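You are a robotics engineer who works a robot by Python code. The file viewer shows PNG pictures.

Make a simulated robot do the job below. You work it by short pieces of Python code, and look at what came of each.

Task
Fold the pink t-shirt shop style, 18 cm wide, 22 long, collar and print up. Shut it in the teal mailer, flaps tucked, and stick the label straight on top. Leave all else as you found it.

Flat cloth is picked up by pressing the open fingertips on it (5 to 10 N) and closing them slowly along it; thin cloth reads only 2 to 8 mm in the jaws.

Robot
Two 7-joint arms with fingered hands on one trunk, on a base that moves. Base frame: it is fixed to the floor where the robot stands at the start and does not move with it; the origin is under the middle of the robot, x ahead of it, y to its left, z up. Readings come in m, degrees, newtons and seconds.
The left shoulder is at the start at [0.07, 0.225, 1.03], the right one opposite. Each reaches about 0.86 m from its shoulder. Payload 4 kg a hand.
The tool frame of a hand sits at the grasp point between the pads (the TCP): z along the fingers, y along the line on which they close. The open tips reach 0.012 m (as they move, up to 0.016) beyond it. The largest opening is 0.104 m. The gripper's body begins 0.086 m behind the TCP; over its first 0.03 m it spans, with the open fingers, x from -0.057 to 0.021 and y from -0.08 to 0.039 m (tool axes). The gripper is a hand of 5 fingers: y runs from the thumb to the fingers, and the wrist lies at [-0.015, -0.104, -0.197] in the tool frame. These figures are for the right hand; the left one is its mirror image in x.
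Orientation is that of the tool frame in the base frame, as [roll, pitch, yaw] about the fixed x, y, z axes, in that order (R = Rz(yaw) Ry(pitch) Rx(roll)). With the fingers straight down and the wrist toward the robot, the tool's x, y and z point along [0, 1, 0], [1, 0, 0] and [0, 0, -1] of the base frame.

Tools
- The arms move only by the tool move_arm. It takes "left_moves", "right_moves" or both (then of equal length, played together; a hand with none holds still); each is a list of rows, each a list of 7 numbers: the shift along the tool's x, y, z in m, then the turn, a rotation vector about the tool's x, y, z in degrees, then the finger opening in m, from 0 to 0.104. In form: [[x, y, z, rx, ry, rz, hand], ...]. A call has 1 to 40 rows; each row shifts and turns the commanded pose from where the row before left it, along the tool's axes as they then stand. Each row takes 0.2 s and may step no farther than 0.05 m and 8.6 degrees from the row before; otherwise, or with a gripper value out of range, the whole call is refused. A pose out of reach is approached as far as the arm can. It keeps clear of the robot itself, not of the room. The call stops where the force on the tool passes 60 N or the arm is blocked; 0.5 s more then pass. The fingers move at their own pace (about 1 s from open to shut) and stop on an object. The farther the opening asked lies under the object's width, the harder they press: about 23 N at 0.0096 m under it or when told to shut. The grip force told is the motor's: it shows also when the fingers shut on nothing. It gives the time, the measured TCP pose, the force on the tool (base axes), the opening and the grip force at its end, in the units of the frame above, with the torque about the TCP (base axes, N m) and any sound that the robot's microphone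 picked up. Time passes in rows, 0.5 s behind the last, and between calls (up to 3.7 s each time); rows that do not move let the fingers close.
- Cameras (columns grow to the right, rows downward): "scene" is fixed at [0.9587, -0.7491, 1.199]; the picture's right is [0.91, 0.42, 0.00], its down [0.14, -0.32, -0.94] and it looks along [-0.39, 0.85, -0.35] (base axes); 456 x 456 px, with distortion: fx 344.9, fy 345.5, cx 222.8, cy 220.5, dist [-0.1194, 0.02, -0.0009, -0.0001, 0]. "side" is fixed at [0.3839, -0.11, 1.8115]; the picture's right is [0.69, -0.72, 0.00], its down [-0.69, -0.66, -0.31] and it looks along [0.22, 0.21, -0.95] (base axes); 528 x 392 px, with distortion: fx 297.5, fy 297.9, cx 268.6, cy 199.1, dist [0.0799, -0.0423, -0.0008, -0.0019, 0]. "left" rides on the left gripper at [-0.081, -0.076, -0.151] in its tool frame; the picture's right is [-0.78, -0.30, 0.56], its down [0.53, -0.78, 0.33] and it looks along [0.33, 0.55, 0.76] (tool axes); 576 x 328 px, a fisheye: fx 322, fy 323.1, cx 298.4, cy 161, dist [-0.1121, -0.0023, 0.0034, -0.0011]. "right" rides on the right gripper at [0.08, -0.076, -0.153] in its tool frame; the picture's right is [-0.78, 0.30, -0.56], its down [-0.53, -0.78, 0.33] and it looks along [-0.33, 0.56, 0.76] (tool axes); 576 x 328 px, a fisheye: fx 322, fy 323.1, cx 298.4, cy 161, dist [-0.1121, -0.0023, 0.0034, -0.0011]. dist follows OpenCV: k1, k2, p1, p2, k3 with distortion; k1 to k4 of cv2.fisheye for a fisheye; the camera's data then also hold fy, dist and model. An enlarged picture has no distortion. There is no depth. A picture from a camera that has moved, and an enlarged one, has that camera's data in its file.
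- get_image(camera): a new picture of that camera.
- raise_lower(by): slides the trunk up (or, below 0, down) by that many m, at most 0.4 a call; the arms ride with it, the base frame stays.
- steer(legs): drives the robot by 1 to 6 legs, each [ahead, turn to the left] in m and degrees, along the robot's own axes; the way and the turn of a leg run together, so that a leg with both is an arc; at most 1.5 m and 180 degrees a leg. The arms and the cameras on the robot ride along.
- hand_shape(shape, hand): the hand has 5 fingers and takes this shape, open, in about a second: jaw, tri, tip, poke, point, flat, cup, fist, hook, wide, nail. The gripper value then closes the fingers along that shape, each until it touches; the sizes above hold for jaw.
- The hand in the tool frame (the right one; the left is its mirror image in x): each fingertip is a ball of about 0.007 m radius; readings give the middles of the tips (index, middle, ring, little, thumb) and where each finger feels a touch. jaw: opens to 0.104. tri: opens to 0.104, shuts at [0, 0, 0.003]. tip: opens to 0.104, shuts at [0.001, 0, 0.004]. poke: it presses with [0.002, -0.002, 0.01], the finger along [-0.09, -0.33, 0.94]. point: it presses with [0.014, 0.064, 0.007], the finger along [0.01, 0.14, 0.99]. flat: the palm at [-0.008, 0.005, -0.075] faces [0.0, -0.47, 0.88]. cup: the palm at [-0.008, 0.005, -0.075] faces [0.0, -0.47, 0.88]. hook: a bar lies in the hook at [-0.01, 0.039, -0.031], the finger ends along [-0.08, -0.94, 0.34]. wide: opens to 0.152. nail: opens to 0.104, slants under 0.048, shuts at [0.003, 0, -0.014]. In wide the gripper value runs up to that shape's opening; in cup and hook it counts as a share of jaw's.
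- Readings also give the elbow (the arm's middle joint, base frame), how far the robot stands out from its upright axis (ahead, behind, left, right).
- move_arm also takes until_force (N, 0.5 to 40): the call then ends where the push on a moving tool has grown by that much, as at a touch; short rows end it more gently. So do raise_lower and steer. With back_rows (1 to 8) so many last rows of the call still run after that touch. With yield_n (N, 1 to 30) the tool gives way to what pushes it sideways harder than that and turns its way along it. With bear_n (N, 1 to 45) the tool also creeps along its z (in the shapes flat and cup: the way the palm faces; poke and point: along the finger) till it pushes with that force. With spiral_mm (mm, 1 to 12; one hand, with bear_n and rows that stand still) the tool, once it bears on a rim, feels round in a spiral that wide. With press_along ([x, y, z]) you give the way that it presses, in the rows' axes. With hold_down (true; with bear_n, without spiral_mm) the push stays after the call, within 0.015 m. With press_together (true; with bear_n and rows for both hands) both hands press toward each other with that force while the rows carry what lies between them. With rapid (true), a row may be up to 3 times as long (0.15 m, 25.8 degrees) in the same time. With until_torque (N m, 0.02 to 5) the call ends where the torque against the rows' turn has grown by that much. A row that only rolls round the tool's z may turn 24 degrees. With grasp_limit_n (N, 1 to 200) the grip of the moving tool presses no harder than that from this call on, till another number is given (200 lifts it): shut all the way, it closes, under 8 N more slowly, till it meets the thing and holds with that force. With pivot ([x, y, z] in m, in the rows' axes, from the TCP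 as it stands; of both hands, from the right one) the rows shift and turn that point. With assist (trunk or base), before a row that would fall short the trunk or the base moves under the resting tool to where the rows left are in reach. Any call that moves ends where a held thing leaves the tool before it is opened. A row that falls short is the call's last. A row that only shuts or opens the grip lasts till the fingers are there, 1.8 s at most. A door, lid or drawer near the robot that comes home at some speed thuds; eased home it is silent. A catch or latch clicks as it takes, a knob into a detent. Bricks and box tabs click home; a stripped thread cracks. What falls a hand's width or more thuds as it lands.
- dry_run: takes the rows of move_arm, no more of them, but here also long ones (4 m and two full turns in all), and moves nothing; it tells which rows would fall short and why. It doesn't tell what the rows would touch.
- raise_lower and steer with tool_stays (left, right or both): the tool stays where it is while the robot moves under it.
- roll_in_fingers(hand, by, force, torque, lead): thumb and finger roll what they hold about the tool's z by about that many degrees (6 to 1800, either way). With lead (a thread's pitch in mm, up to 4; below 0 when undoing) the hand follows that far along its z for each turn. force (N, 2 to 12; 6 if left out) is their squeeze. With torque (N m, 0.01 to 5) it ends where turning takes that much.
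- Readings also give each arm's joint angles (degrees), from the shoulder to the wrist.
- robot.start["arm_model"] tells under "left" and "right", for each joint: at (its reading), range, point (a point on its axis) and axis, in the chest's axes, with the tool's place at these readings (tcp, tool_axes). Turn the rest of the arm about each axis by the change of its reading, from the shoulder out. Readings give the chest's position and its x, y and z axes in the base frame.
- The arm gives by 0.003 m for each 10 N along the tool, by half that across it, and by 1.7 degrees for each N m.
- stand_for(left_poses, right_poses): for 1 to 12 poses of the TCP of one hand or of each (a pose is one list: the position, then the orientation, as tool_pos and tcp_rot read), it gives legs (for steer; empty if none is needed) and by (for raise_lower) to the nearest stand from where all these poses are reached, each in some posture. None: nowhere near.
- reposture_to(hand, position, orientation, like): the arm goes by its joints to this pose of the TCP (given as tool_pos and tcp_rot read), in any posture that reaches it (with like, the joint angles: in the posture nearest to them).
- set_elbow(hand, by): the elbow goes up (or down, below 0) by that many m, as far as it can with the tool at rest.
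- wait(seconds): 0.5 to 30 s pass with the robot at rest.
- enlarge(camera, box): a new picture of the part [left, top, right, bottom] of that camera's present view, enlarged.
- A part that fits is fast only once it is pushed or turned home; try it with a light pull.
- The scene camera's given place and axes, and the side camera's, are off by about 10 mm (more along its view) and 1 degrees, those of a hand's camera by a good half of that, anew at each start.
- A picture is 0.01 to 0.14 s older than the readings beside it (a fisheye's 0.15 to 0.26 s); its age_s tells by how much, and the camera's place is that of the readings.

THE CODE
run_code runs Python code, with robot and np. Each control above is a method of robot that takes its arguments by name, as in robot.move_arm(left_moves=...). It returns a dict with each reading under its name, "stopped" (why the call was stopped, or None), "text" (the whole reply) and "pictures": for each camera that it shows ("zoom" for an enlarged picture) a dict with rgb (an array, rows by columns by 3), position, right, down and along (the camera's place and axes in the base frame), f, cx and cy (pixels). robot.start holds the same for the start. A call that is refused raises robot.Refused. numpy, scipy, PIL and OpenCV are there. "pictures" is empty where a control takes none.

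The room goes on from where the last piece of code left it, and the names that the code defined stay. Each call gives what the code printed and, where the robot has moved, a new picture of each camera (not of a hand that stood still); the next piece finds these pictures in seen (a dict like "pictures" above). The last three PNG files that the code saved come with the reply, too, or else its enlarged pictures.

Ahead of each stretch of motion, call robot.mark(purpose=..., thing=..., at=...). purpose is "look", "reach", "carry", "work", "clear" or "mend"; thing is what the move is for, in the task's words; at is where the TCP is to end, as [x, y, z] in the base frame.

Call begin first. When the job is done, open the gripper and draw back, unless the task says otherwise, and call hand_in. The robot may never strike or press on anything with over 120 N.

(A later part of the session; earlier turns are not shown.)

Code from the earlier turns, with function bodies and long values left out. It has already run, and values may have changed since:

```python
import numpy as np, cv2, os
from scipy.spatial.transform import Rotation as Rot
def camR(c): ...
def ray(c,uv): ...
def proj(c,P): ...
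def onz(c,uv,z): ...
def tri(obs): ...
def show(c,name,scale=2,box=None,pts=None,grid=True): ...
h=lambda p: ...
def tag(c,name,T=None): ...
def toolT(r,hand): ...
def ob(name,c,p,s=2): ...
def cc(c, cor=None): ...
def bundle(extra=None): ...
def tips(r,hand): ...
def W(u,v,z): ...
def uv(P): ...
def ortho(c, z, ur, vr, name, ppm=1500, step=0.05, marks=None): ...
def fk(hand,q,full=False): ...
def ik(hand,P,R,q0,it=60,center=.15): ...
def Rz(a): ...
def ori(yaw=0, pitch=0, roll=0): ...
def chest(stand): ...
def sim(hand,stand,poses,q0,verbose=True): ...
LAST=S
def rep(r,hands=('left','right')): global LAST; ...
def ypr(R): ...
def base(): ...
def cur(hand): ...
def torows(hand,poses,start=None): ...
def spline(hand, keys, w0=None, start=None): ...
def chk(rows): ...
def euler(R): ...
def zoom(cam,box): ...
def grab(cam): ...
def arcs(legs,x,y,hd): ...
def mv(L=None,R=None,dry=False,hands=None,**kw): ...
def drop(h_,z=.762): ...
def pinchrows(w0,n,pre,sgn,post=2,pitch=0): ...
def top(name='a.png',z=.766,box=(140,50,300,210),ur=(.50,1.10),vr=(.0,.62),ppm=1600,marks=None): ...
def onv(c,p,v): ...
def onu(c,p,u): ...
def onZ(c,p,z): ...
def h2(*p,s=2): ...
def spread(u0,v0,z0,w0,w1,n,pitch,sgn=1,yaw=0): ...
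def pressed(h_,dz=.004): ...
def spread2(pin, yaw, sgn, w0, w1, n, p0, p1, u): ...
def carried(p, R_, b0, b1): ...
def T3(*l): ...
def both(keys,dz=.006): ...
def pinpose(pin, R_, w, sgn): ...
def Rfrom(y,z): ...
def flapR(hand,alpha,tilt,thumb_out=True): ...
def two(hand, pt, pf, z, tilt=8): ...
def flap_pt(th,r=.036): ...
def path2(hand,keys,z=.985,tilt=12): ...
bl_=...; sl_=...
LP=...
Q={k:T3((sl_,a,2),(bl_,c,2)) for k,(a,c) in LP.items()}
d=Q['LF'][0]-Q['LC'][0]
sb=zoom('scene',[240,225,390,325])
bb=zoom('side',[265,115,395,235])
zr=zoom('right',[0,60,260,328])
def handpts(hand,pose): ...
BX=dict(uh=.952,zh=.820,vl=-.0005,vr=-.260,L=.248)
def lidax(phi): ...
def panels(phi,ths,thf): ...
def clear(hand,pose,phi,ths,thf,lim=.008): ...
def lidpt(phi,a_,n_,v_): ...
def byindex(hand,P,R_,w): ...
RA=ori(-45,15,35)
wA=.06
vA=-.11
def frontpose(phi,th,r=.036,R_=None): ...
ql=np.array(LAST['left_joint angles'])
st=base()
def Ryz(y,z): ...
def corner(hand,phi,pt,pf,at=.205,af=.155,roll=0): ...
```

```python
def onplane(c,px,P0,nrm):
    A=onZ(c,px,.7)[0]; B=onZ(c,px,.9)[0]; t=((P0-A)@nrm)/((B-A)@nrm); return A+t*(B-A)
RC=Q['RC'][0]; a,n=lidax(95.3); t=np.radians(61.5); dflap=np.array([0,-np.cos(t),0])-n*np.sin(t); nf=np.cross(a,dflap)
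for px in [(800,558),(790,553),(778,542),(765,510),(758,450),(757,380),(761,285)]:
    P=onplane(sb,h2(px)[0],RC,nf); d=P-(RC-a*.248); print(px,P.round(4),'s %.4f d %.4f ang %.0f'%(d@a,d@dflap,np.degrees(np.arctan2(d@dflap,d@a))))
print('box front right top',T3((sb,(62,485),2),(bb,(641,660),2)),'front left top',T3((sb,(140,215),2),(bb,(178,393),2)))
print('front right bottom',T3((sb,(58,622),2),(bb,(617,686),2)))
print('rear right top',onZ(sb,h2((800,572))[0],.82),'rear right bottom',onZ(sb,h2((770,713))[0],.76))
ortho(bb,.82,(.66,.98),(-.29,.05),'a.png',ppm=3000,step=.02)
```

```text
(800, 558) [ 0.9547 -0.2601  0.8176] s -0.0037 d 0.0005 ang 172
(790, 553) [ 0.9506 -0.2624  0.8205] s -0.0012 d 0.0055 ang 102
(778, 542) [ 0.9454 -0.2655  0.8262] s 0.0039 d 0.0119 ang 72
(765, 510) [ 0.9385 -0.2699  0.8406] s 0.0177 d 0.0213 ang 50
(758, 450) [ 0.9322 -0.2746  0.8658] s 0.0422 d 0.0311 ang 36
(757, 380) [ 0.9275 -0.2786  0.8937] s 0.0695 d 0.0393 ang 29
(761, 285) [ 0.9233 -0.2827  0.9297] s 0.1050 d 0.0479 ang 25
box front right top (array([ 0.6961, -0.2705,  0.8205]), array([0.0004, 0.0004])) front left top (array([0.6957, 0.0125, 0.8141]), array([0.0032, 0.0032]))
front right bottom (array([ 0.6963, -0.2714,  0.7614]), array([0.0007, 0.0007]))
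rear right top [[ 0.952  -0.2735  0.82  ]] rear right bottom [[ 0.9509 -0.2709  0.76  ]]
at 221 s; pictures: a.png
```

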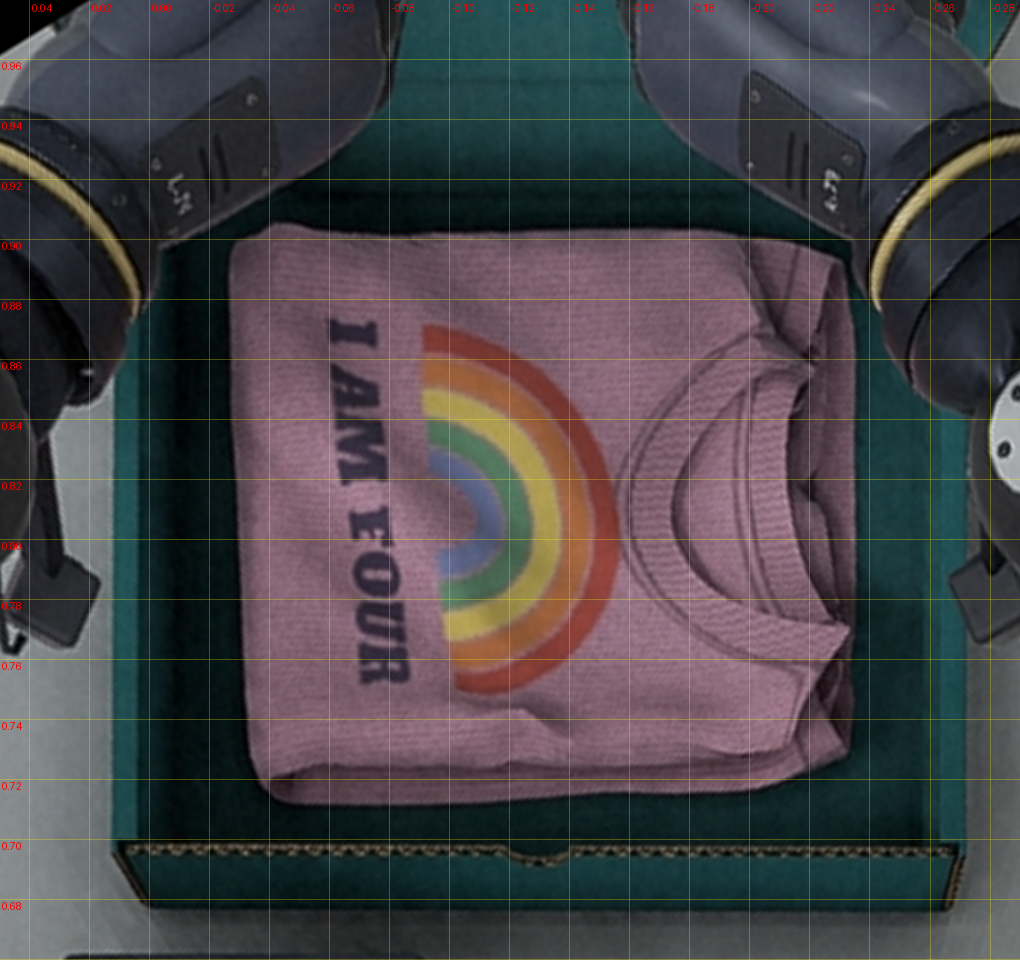

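```python
for roll in (-30,-15,15,30):
  for phi,th in ((62,55),(62,100),(40,100),(18,100)):
    h_='right'
    c=corner(h_,phi,flap_pt(th,.031),(.0105+.006*abs(np.sin(np.radians(roll))),-.033),roll=roll); print(roll,phi,th,c[0].round(3),ypr(c[1]).round(),round(c[2],3),clear(h_,c,phi,th,60))
    sim(h_,st,[(c[0],c[1])],np.array([40,50,-40,80,60,-60,0.]))
```

```text
-30 62 55 [ 0.867 -0.258  0.978] [ 48. -20.  76.] 0.07 ['index[0]-lid 7', 'middle[0]-lid -1', 'ring[0]-lid -5', 'little[0]-lid -2', 'little[0]-flapR 0', 'thumb[0]-flapR 2']
r [ 0.87 -0.26  0.98] [  83   31  -40    4   95 -113  -23] err 0.021 21.2 elb [ 0.65 -0.24  1.12]
-30 62 100 [ 0.861 -0.248  0.976] [ 30. -17.  64.] 0.063 ['index[0]-lid 7', 'middle[0]-lid -0', 'ring[0]-lid -4', 'ring[1]-flapR 8', 'little[0]-lid -1', 'little[0]-flapR -1', 'thumb[0]-flapR 1']
r [ 0.86 -0.25  0.98] [  79   35  -41   12  101 -113  -20] err 0.005 2.8 elb [ 0.63 -0.26  1.1 ]
-30 40 100 [ 0.809 -0.248  0.93 ] [29.  2. 53.] 0.063 ['index[0]-lid 7', 'middle[0]-lid -0', 'ring[0]-lid -4', 'ring[1]-flapR 8', 'little[0]-lid -1', 'little[0]-flapR -1', 'thumb[0]-flapR 1']
r [ 0.81 -0.25  0.93] [ 48  53 -29  56 119 -97 -24] err 0.000 0.0 elb [ 0.51 -0.32  1.02]
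-30 18 100 [ 0.778 -0.248  0.869] [31. 21. 41.] 0.063 ['index[0]-lid 7', 'middle[0]-lid -0', 'ring[0]-lid -4', 'ring[1]-flapR 8', 'little[0]-lid -1', 'little[0]-flapR -1', 'thumb[0]-flapR 1']
r [ 0.78 -0.25  0.87] [ 23  51  -5  66 119 -90 -45] err 0.000 0.0 elb [ 0.45 -0.31  0.95]
-15 62 55 [ 0.866 -0.258  0.979] [ 49. -20.  61.] 0.07 ['index[0]-lid 4', 'middle[0]-lid 0', 'ring[0]-lid -0', 'little[0]-lid 8', 'little[0]-flapR 8', 'thumb[0]-flapR 1']
r [ 0.87 -0.26  0.98] [  86   29  -50    6   93 -113  -35] err 0.016 15.7 elb [ 0.66 -0.23  1.13]
-15 62 100 [ 0.86  -0.247  0.976] [ 31. -18.  49.] 0.063 ['index[0]-lid 4', 'middle[0]-lid 0', 'ring[0]-lid 0', 'ring[0]-flapR 6', 'little[0]-lid 8', 'little[0]-flapR 8', 'thumb[0]-flapR 1']
r [ 0.86 -0.25  0.98] [  79   42  -58   32  111 -107  -19] err 0.000 0.0 elb [ 0.61 -0.28  1.1 ]
-15 40 100 [ 0.808 -0.247  0.93 ] [29.  1. 38.] 0.063 ['index[0]-lid 4', 'middle[0]-lid 0', 'ring[0]-lid 0', 'ring[0]-flapR 6', 'little[0]-lid 8', 'little[0]-flapR 8', 'thumb[0]-flapR 1']
r [ 0.81 -0.25  0.93] [ 45  59 -30  70 114 -88 -24] err 0.000 0.0 elb [ 0.48 -0.34  1.03]
-15 18 100 [ 0.778 -0.247  0.869] [31. 20. 26.] 0.063 ['index[0]-lid 4', 'middle[0]-lid 0', 'ring[0]-lid 0', 'ring[0]-flapR 6', 'little[0]-lid 8', 'little[0]-flapR 8', 'thumb[0]-flapR 1']
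r [ 0.78 -0.25  0.87] [ 12  55   2  82 113 -77 -45] err 0.000 0.0 elb [ 0.4  -0.32  0.96]
15 62 55 [ 0.866 -0.257  0.98 ] [ 49. -20.  31.] 0.07 ['index[0]-lid 1', 'middle[0]-lid 5', 'thumb[0]-flapR 1']
r [ 0.87 -0.26  0.98] [  88   36  -74   29  106 -109  -43] err 0.000 0.0 elb [ 0.63 -0.26  1.14]
15 62 100 [ 0.86  -0.246  0.977] [ 31. -18.  19.] 0.063 ['index[0]-lid 1', 'middle[0]-lid 5', 'thumb[9]-lid 2', 'thumb[0]-flapR 1', 'thumb[10]-front 8']
r [ 0.86 -0.25  0.98] [ 81  53 -66  65 101 -92 -18] err 0.000 0.0 elb [ 0.56 -0.32  1.12]
15 40 100 [ 0.808 -0.246  0.931] [29.  1.  8.] 0.063 ['index[0]-lid 1', 'middle[0]-lid 5', 'thumb[9]-lid 2', 'thumb[0]-flapR 1', 'thumb[10]-front 8']
r [ 0.81 -0.25  0.93] [ 39  70 -30  97  96 -69 -20] err 0.000 0.0 elb [ 0.43 -0.36  1.06]
15 18 100 [ 0.777 -0.246  0.869] [31. 20. -4.] 0.063 ['index[0]-lid 1', 'middle[0]-lid 5', 'thumb[9]-lid 2', 'thumb[0]-flapR 1', 'thumb[10]-front 8']
r [ 0.78 -0.25  0.87] [ 18  92 -42 109 137 -18 -65] err 0.000 0.0 elb [ 0.35 -0.37  1.14]
30 62 55 [ 0.866 -0.256  0.98 ] [ 48. -20.  16.] 0.07 ['index[0]-lid 1', 'thumb[0]-flapR 1']
r [ 0.87 -0.26  0.98] [ 88  47 -75  55 103 -98 -38] err 0.000 0.0 elb [ 0.59 -0.3   1.14]
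30 62 100 [ 0.86  -0.245  0.977] [ 30. -17.   4.] 0.063 ['index[0]-lid 2', 'thumb[11]-lid -9', 'thumb[7]-flapR -3', 'thumb[11]-front -5']
r [ 0.86 -0.25  0.98] [ 81  57 -65  79  91 -87 -16] err 0.000 0.0 elb [ 0.54 -0.33  1.12]
30 40 100 [ 0.808 -0.245  0.931] [29.  2. -7.] 0.063 ['index[0]-lid 2', 'thumb[11]-lid -9', 'thumb[7]-flapR -3', 'thumb[11]-front -5']
r [ 0.81 -0.25  0.93] [ 37  76 -31 109  82 -60 -14] err 0.000 0.0 elb [ 0.41 -0.37  1.08]
30 18 100 [ 0.777 -0.245  0.869] [ 31.  21. -19.] 0.063 ['index[0]-lid 2', 'thumb[11]-lid -9', 'thumb[7]-flapR -3', 'thumb[11]-front -5']
r [ 0.78 -0.25  0.87] [ 28  94 -56 119  16  -6  46] err 0.000 0.0 elb [ 0.34 -0.37  1.15]
at 221 s; pictures: none, as the robot has not moved
```

```python
robot.mark(purpose='work',thing='teal mailer front flap',at=[float(x) for x in frontpose(87,65)[0]@np.array([W(1,0,0),W(0,1,0),W(0,0,1)])])
keys=[(4,(.900,-.062,1.03),ori(-72,3,68),.05),(10,(.905,-.08,1.135),RA,wA),(13,*byindex('left',(.975,vA,1.150),RA,wA)),(15,*byindex('left',(1.003,vA,1.135),RA,wA)),(17,*byindex('left',(1.001,vA,1.110),RA,wA)),(22,*frontpose(87,3,.039)),(25,*frontpose(87,32,.037)),(28,*frontpose(87,66))]
L=spline('left',keys)
for i in range(17):
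    c=clear('left',L[i],95.5,62,0,.008)
    if c: print(i,c)
r=mv(L,None,dry=True)
if 'every row' in r['text']:
    mv(L,None,hands=('left','right'))
    sl_=zoom('scene',[310,110,430,250]); show(sl_,'a.png',2)
    bl_=zoom('side',[275,55,435,195]); show(bl_,'b.png',2)
```

```text
[(28, np.float64(0.022), np.float64(9.3))]
every row is in reach
left fingertips at the last pose, as now bent (base frame): [[0.905, 0.082, 1.088], [0.911, 0.095, 1.097], [0.915, 0.106, 1.109], [0.915, 0.113, 1.128], [0.861, 0.117, 1.077]]
[(28, np.float64(0.022), np.float64(9.3))]
Traceback (most recent call last):
  File "code111", line 9, in <module>
    mv(L,None,hands=('left','right'))
    ~~^^^^^^^^^^^^^^^^^^^^^^^^^^^^^^^
  File "code15", line 9, in mv
    return rep(robot.move_arm(**a,**kw),hands or [k[:-6] for k in a])
               ~~~~~~~~~~~~~~^^^^^^^^^^
Refused: row 6 steps farther than a row can; nothing moved
at 221 s; pictures: scene, side
```

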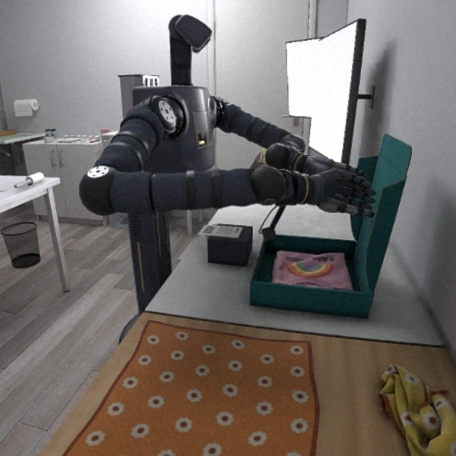

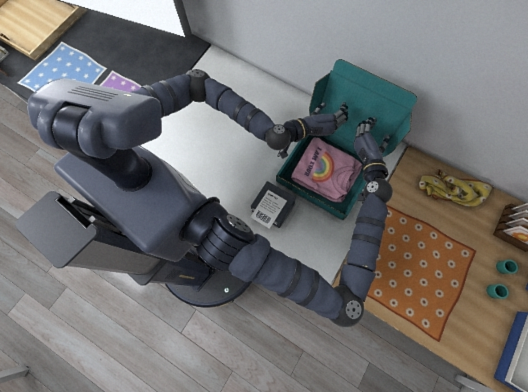

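```python
keys=[(4,(.900,-.062,1.03),ori(-68,5,62),.05),(10,(.905,-.08,1.135),ori(-47,14,38),wA),(13,*byindex('left',(.975,vA,1.150),RA,wA)),(15,*byindex('left',(1.003,vA,1.135),RA,wA)),(17,*byindex('left',(1.001,vA,1.110),RA,wA)),(22,*frontpose(87,3,.039)),(25,*frontpose(87,32,.037)),(28,*frontpose(87,66))]
L=spline('left',keys)
for i in range(17):
    c=clear('left',L[i],95.5,62,0,.008)
    if c: print(i,c)
rows=torows('left',L); print(chk(rows))
if chk(rows)[2]<8.5:
    mv(L,None,hands=('left','right'))
    sl_=zoom('scene',[310,110,430,250]); show(sl_,'a.png',2)
    bl_=zoom('side',[275,55,435,195]); show(bl_,'b.png',2)
```

```text
(28, np.float64(0.022), np.float64(6.2))
[(28, np.float64(0.022), np.float64(6.2))]
t=226.6 stopped: None
l uvz [ 0.8845 -0.0809  1.09  ] ypr [-44.7  15.6  34.5] F [2.8 2.6 7.3] w 0.0589 gf 0.0 q [104 -15 -89  76  42 -86  49]
r uvz [ 0.925  -0.2148  0.986 ] ypr [ 82.   -0.1 -78.1] F [-2.2 -0.9 -3. ] w 0.04 gf 0.2 q [  25   69  -28  103  121  -20 -134]
  | left_touch: [[-0.0127, 0.0412, -0.0209], -, -, -, -]
  | right_touch: [-, -, [-0.0308, 0.0268, 0.0085], -, -]
  | left joints allow a turn about the tool's z of: [70.0, -20.0]
at 227 s; pictures: scene, left, side, a.png, b.png
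```

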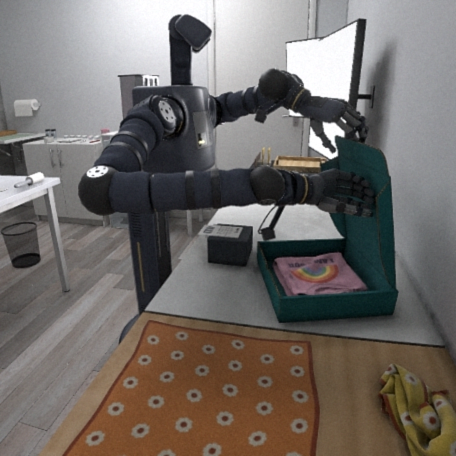

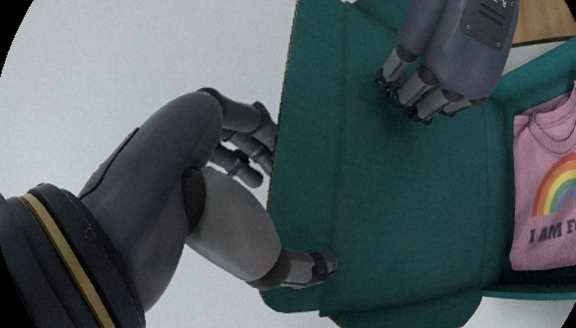

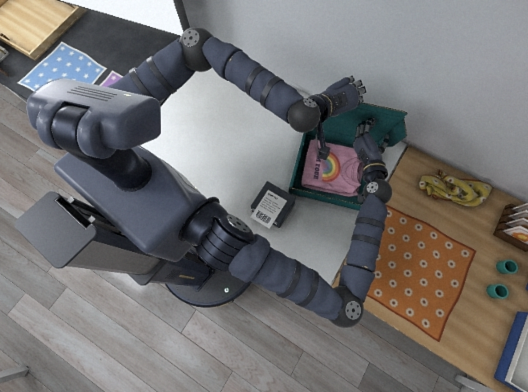

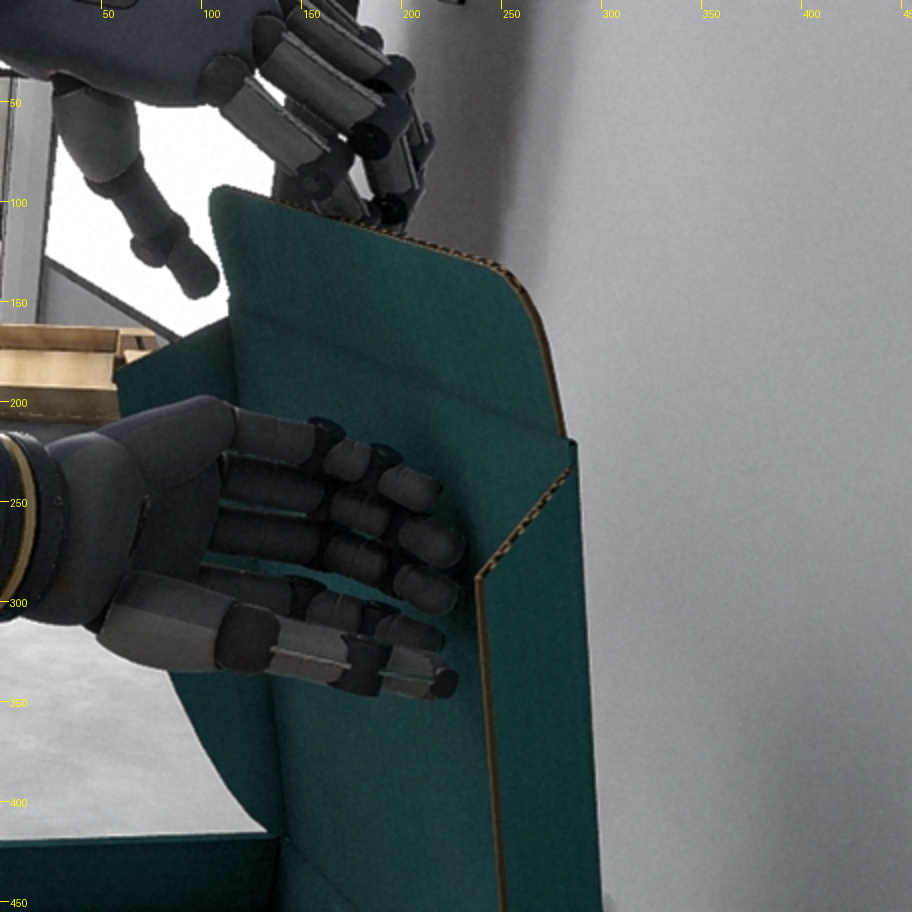

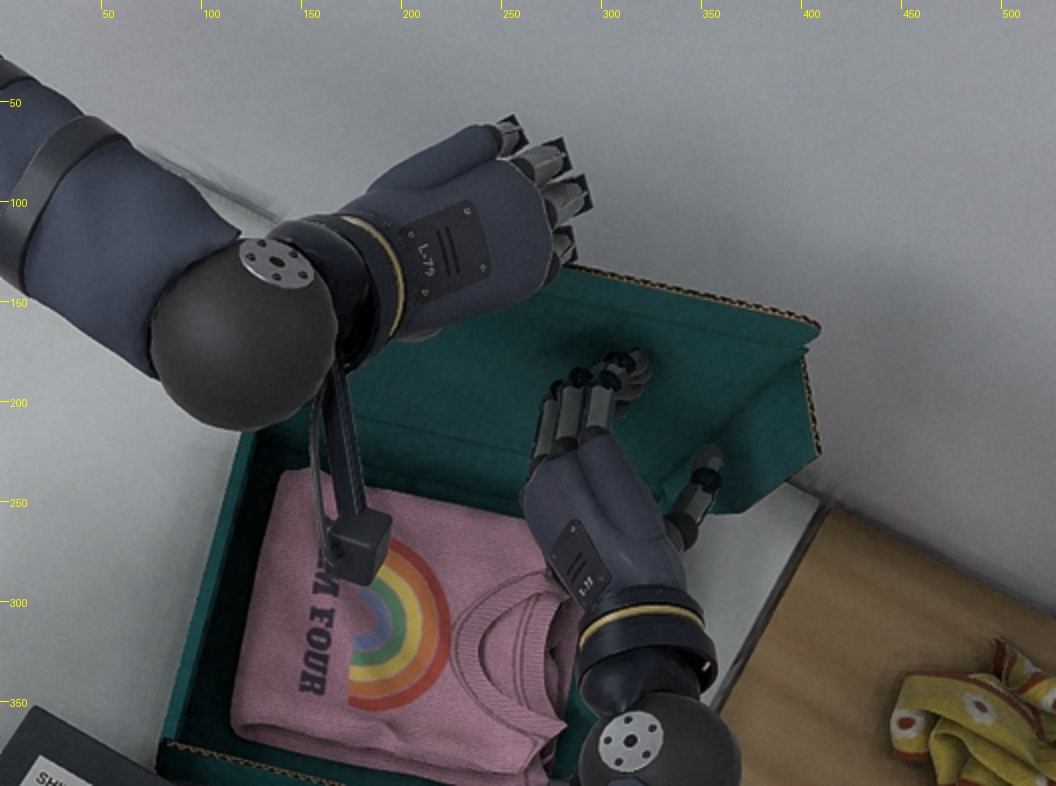

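```python
sb=zoom('scene',[245,225,410,330]); show(sb,'a.png',2)
bb=zoom('side',[275,100,415,240]); show(bb,'b.png',2)
ortho(bb,.82,(.66,1.06),(-.34,.06),'c.png',ppm=2500,step=.02)
LP={'RF':((480,578),(819,454)),'RC':((574,441),(806,348))}
for k,(a,c) in LP.items(): print(k,T3((sl_,a,2),(bl_,c,2)))
```

```text
RF (array([ 0.9251, -0.2861,  1.0291]), array([0.0001, 0.0001]))
RC (array([ 0.9522, -0.2515,  1.0625]), array([0., 0.]))
at 227 s; pictures: a.png, b.png, c.png
```

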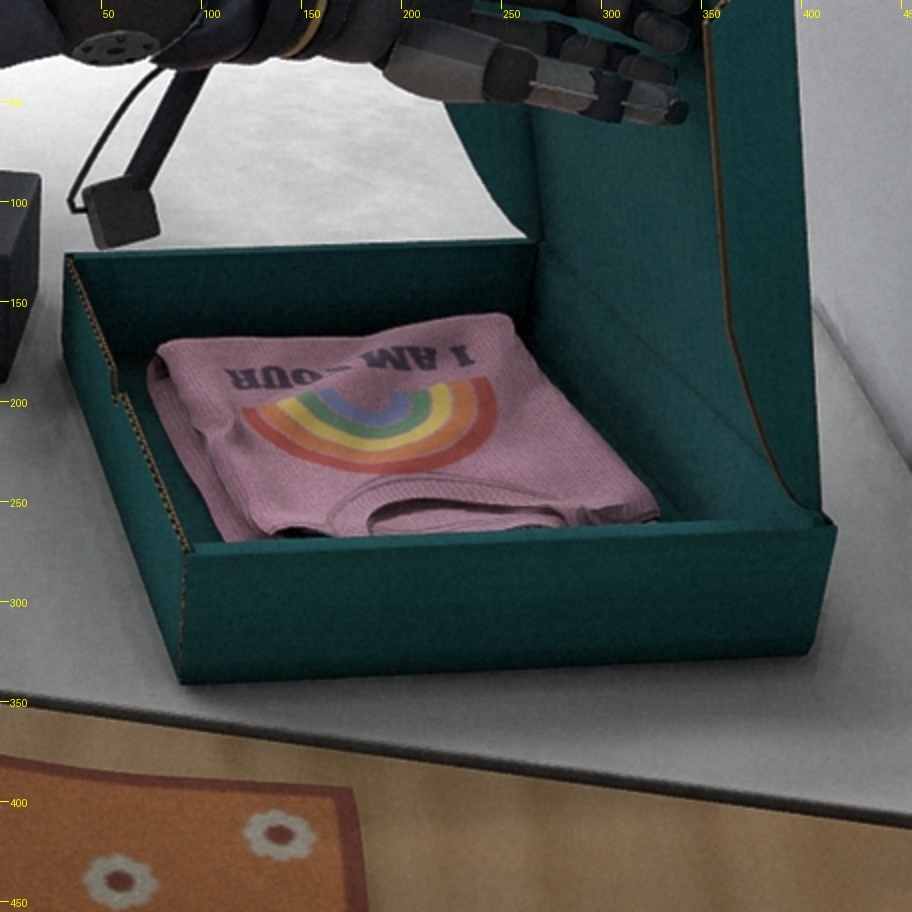

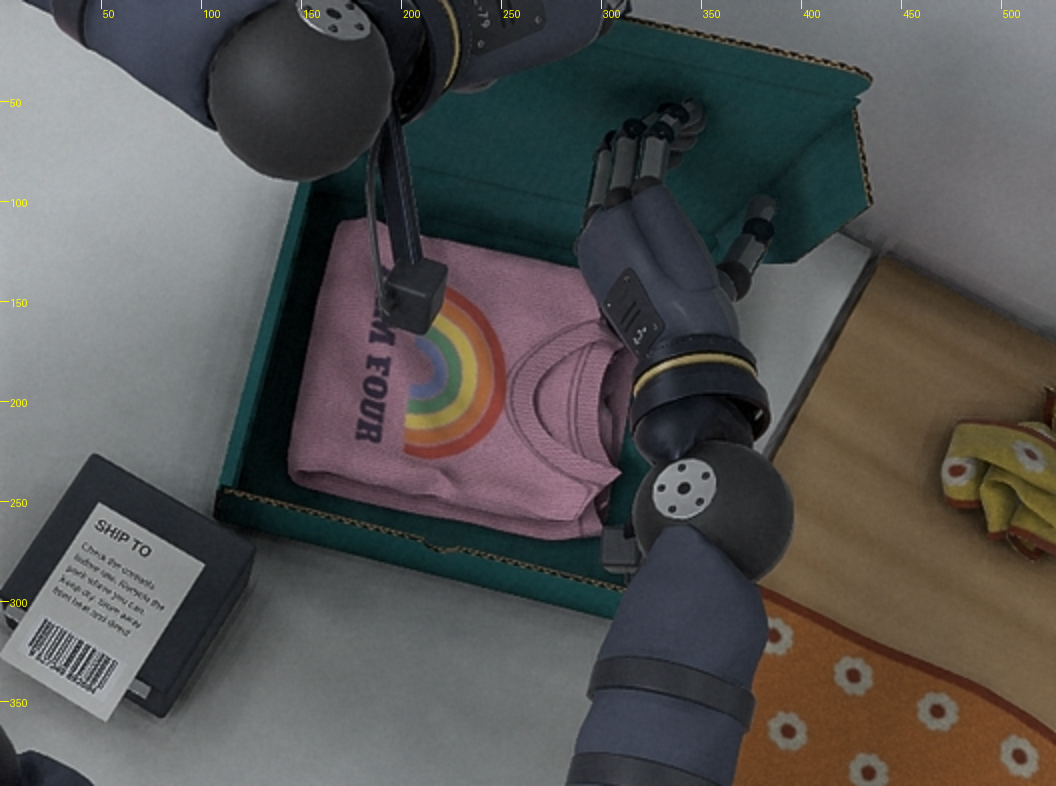

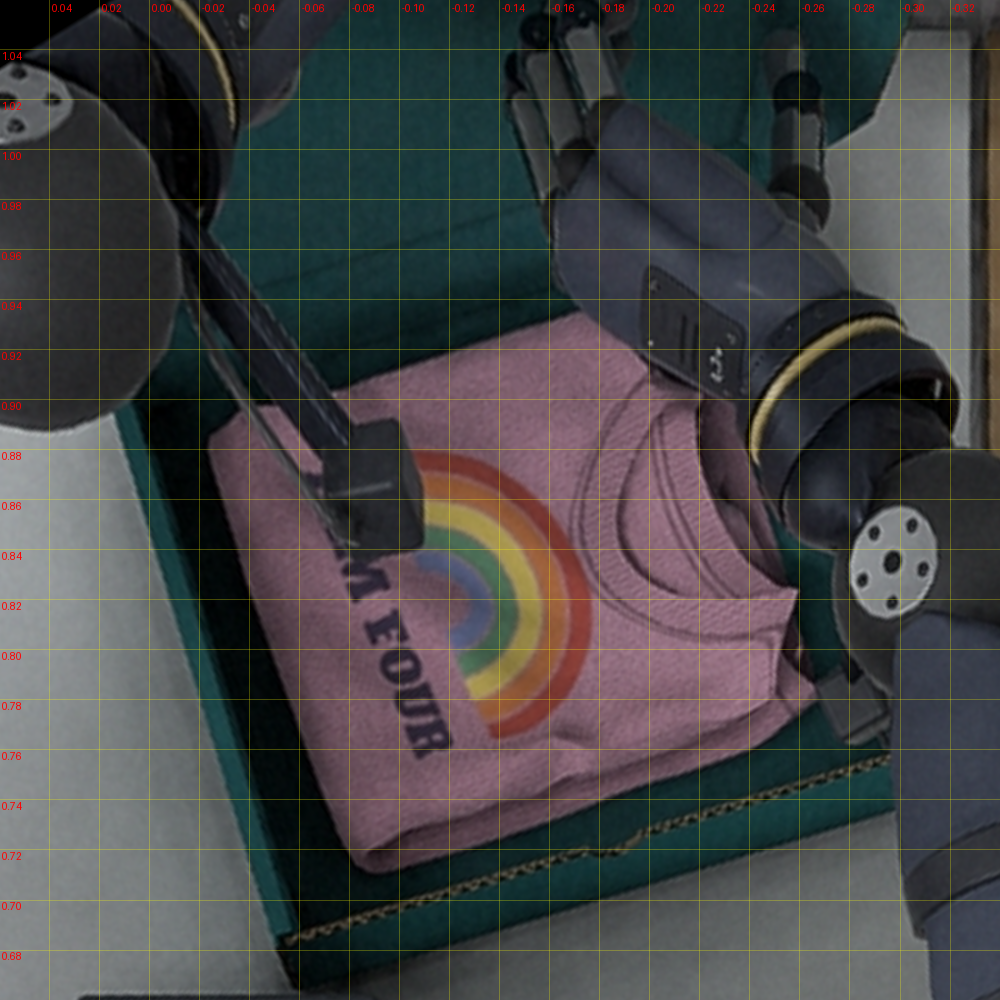

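```python
for k,px,z in (('FR top',(188,553),.82),('RR top',(836,527),.82),('FL top',(66,254),.82),('RL top',(541,240),.82),('FR bot',(180,685),.76),('RR bot',(808,654),.76)):
    print(k,onZ(sb,h2(px)[0],z).round(4))
print('FL',T3((sb,(66,254),2),(bb,(218,486),2)))
print('flap corner R',T3((sl_,(512,277),2),(bl_,(818,323),2)))
print(LAST['left_fingertips'],LAST['left_moment'])
```

```text
FR top [[ 0.7642 -0.321   0.82  ]]
RR top [[ 1.008  -0.2491  0.82  ]]
FL top [[ 0.682  -0.0511  0.82  ]]
RL top [[0.9273 0.0204 0.82  ]]
FR bot [[ 0.7642 -0.3212  0.76  ]]
RR bot [[ 1.0079 -0.2472  0.76  ]]
FL (array([ 0.6827, -0.05  ,  0.8199]), array([0.0009, 0.0009]))
flap corner R (array([ 0.9299, -0.2465,  1.109 ]), array([0.0005, 0.0005]))
[[-0.0061, 0.0369, 0.0046], [0.0113, 0.0371, 0.0041], [0.0281, 0.038, -0.0006], [0.0423, 0.0396, -0.0122], [0.0, -0.038, 0.0031]] [-0.35, 0.05, 0.23]
at 227 s; pictures: none, as the robot has not moved
```

```python
robot.mark(purpose='mend',thing='teal mailer',at=[float(x) for x in W(.811,-.3015,.805)])
pl,Rl=cur('left'); pr,Rr=cur('right')
L=spline('left',[(4,pl+[.018,0,.025],Rl,.06),(7,pl+[.012,0,.07],Rl,.06),(14,(.87,-.10,1.155),ori(-30,35,15),.066),(21,(.865,-.115,1.13),ori(-18,52,0),.07)],w0=.06)
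RG=ori(106.5,-4,-12); G=np.array([.811,-.3015,.805])
R=spline('right',[(3,pr,Rr,.04),(7,(.865,-.225,.975),ori(86,0,-66),.036),(16,G+[-.003,0,.075],ori(104,-4,-16),.033),(19,G+[0,0,.03],RG,.033),(21,G,RG,.033)],w0=.04)
r=mv(L,R,dry=True)
if 'every row' in r['text'] and max(chk(torows('left',L))[2],chk(torows('right',R))[2])<8.5:
    mv(L,R)
    bb=zoom('side',[275,100,415,240]); ortho(bb,.82,(.66,1.06),(-.36,.06),'a.png',ppm=2500,step=.02)
    zr=zoom('right',[160,100,400,328]); show(zr,'b.png',2)
    sl_=zoom('scene',[310,110,430,250]); show(sl_,'c.png',2)
```

```text
[(21, np.float64(0.02), np.float64(5.1)), (21, np.float64(0.021), np.float64(7.3))]
every row is in reach
left fingertips at the last pose, as now bent (base frame): [[0.896, 0.054, 1.153], [0.898, 0.07, 1.153], [0.897, 0.088, 1.157], [0.89, 0.103, 1.165], [0.85, 0.065, 1.095]]
right fingertips at the last pose, as now bent (base frame): [[0.839, -0.107, 0.798], [0.853, -0.099, 0.801], [0.866, -0.092, 0.809], [0.875, -0.084, 0.823], [0.871, -0.155, 0.804]]
[(21, np.float64(0.02), np.float64(5.1)), (21, np.float64(0.021), np.float64(7.3))]
t=231.4 stopped: None
l uvz [ 0.865  -0.1155  1.1271] ypr [-18.9  51.7   0.6] F [0.9 2.2 2. ] w 0.0682 gf 0.1 q [100 -14 -93  88  11 -91  95]
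r uvz [ 0.8123 -0.3008  0.8046] ypr [106.5  -4.  -12.2] F [ 1.3 -1.4 -4.9] w 0.0336 gf 0.1 q [  49   56  -43   62  100  -94 -120]
  | left joints allow a turn about the tool's z of: [80.0, -20.0]
  | right joints allow a turn about the tool's z of: [80.0, -70.0]
at 231 s; pictures: scene, right, left, side, a.png, b.png, c.png
```

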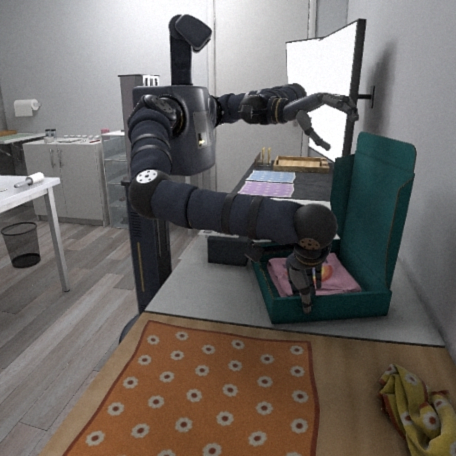

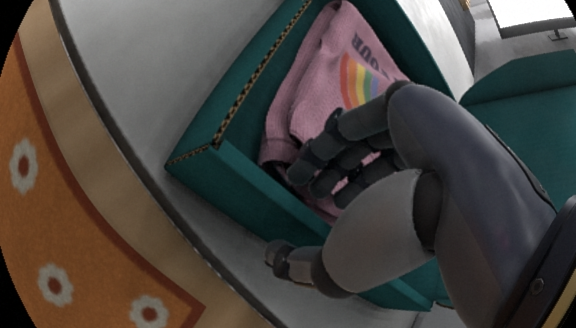

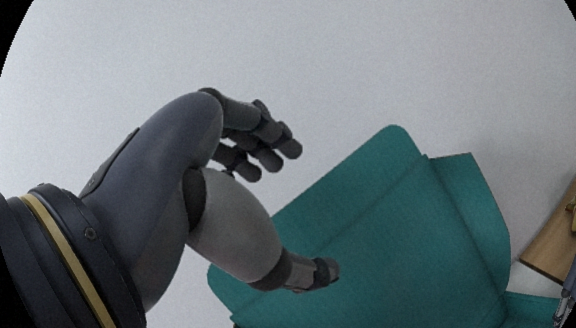

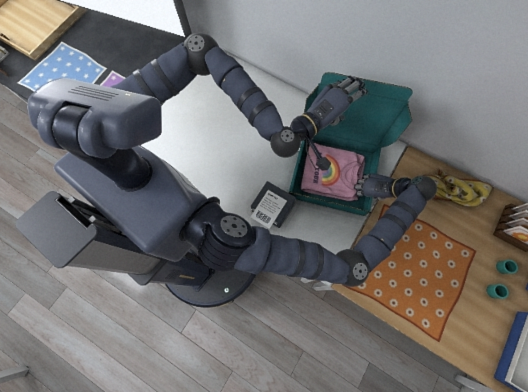

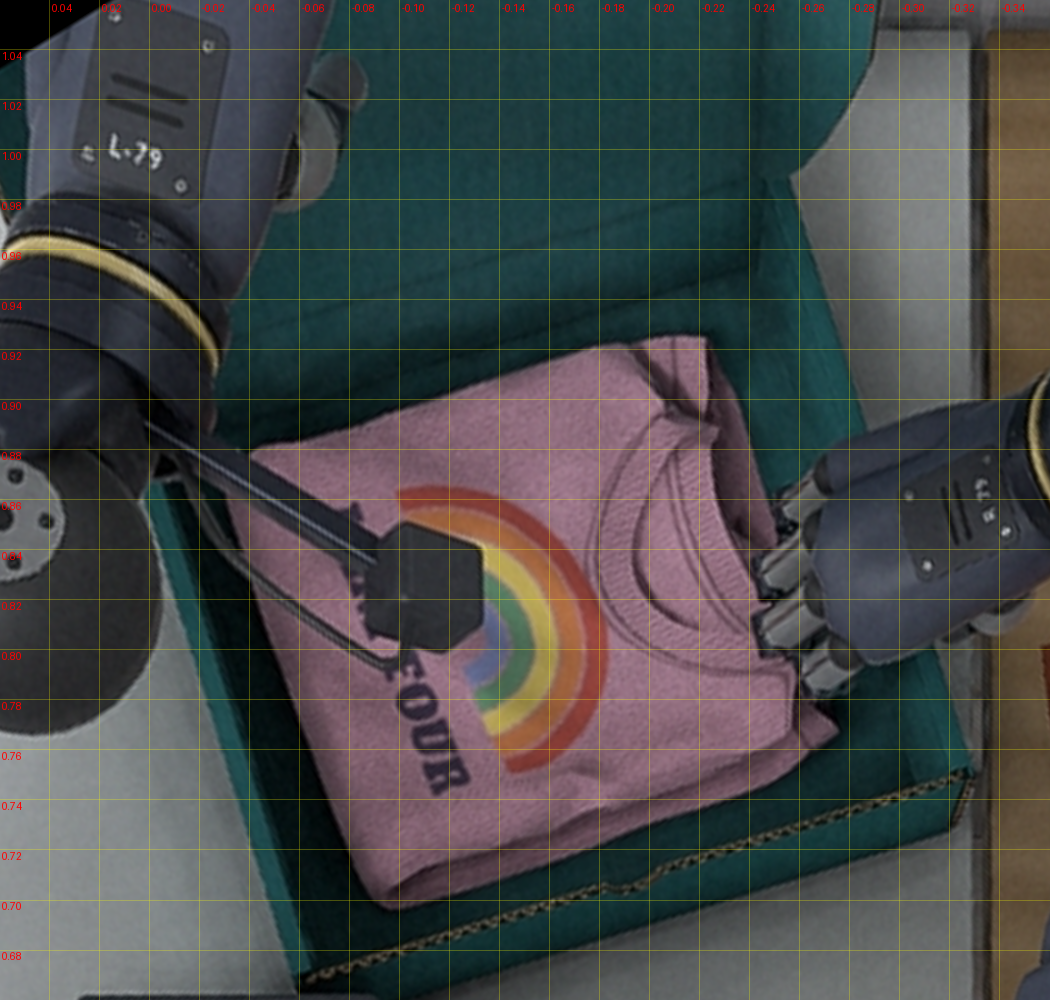

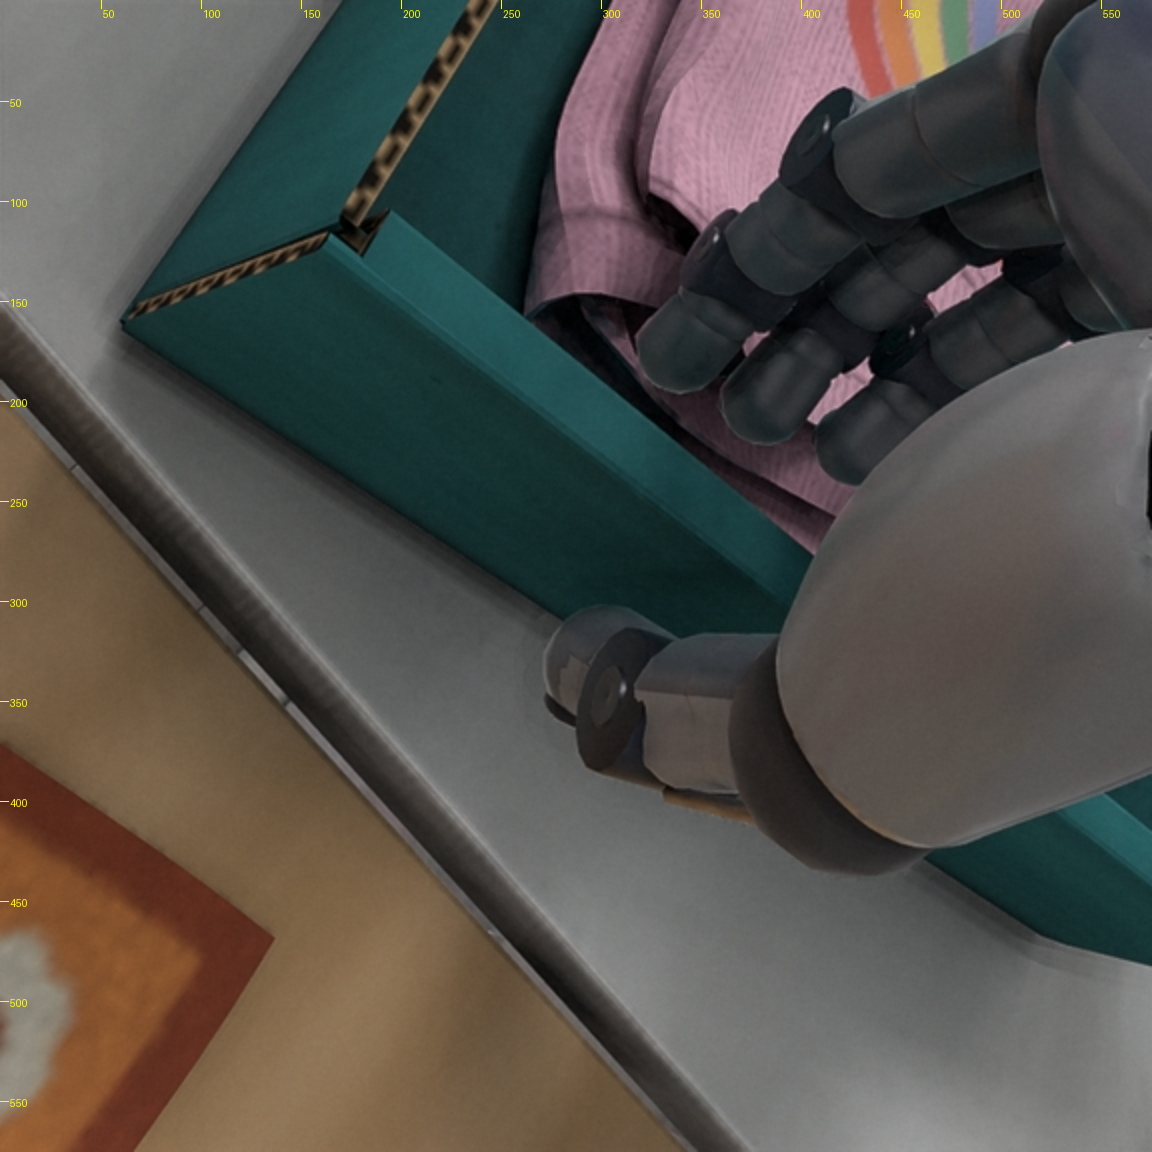

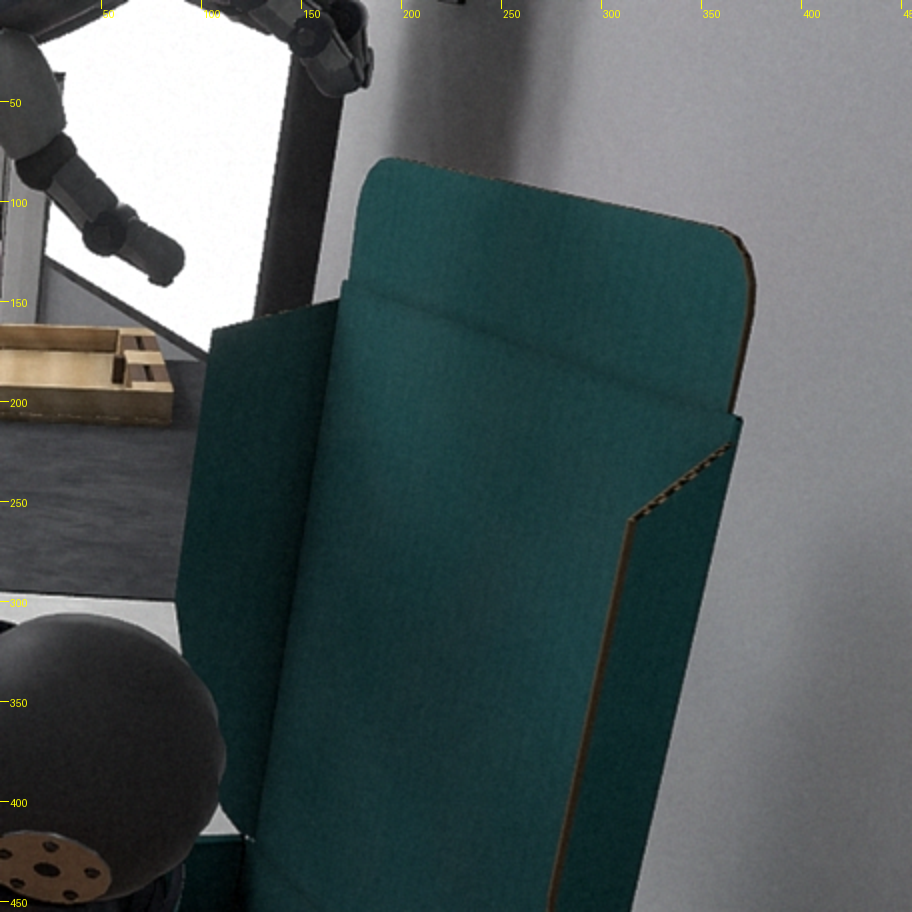

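```python
robot.mark(purpose='mend',thing='teal mailer',at=[float(x) for x in W(.766,-.2605,.8045)])
pr,Rr=cur('right')
R=[(pr,Rr,.02),(pr,Rr,.01),(pr,Rr,0),(pr,Rr,0)]+spline('right',[(3,pr+[-.002,.006,0],ori(103.5,-4,-12.2),0),(14,(.766,-.2605,.8045),ori(89.7,-4,-12.2),0)],w0=0)
r=mv(None,R,dry=True)
if 'every row' in r['text']:
    mv(None,R,grasp_limit_n=20)
    bb=zoom('side',[265,100,405,240]); ortho(bb,.82,(.64,1.02),(-.32,.06),'a.png',ppm=2600,step=.02)
    sb=zoom('scene',[240,225,400,330]); show(sb,'b.png',2)
    sl_=zoom('scene',[310,110,430,250]); show(sl_,'c.png',2)
```

```text
[(18, np.float64(0.008), np.float64(1.4))]
every row is in reach
right fingertips at the last pose, as now bent (base frame): [[0.793, -0.077, 0.798], [0.809, -0.074, 0.802], [0.824, -0.069, 0.809], [0.836, -0.065, 0.824], [0.808, -0.124, 0.804]]
[(18, np.float64(0.008), np.float64(1.4))]
t=236.1 stopped: None
r uvz [ 0.7654 -0.2597  0.8052] ypr [ 89.8  -3.7 -11.8] F [ 1.8  0.  -4. ] w 0.0093 gf 19.5 q [ 34  70 -41  88 107 -74 -97]
  | right_touch: [[0.0051, 0.0049, 0.0038], [-0.0109, 0.0057, 0.0029], [-0.0278, 0.0062, 0.0003], -, [0.0, -0.0042, 0.0008]]
  | right joints allow a turn about the tool's z of: [50.0, -110.0]
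at 236 s; pictures: scene, right, side, a.png, b.png, c.png
```

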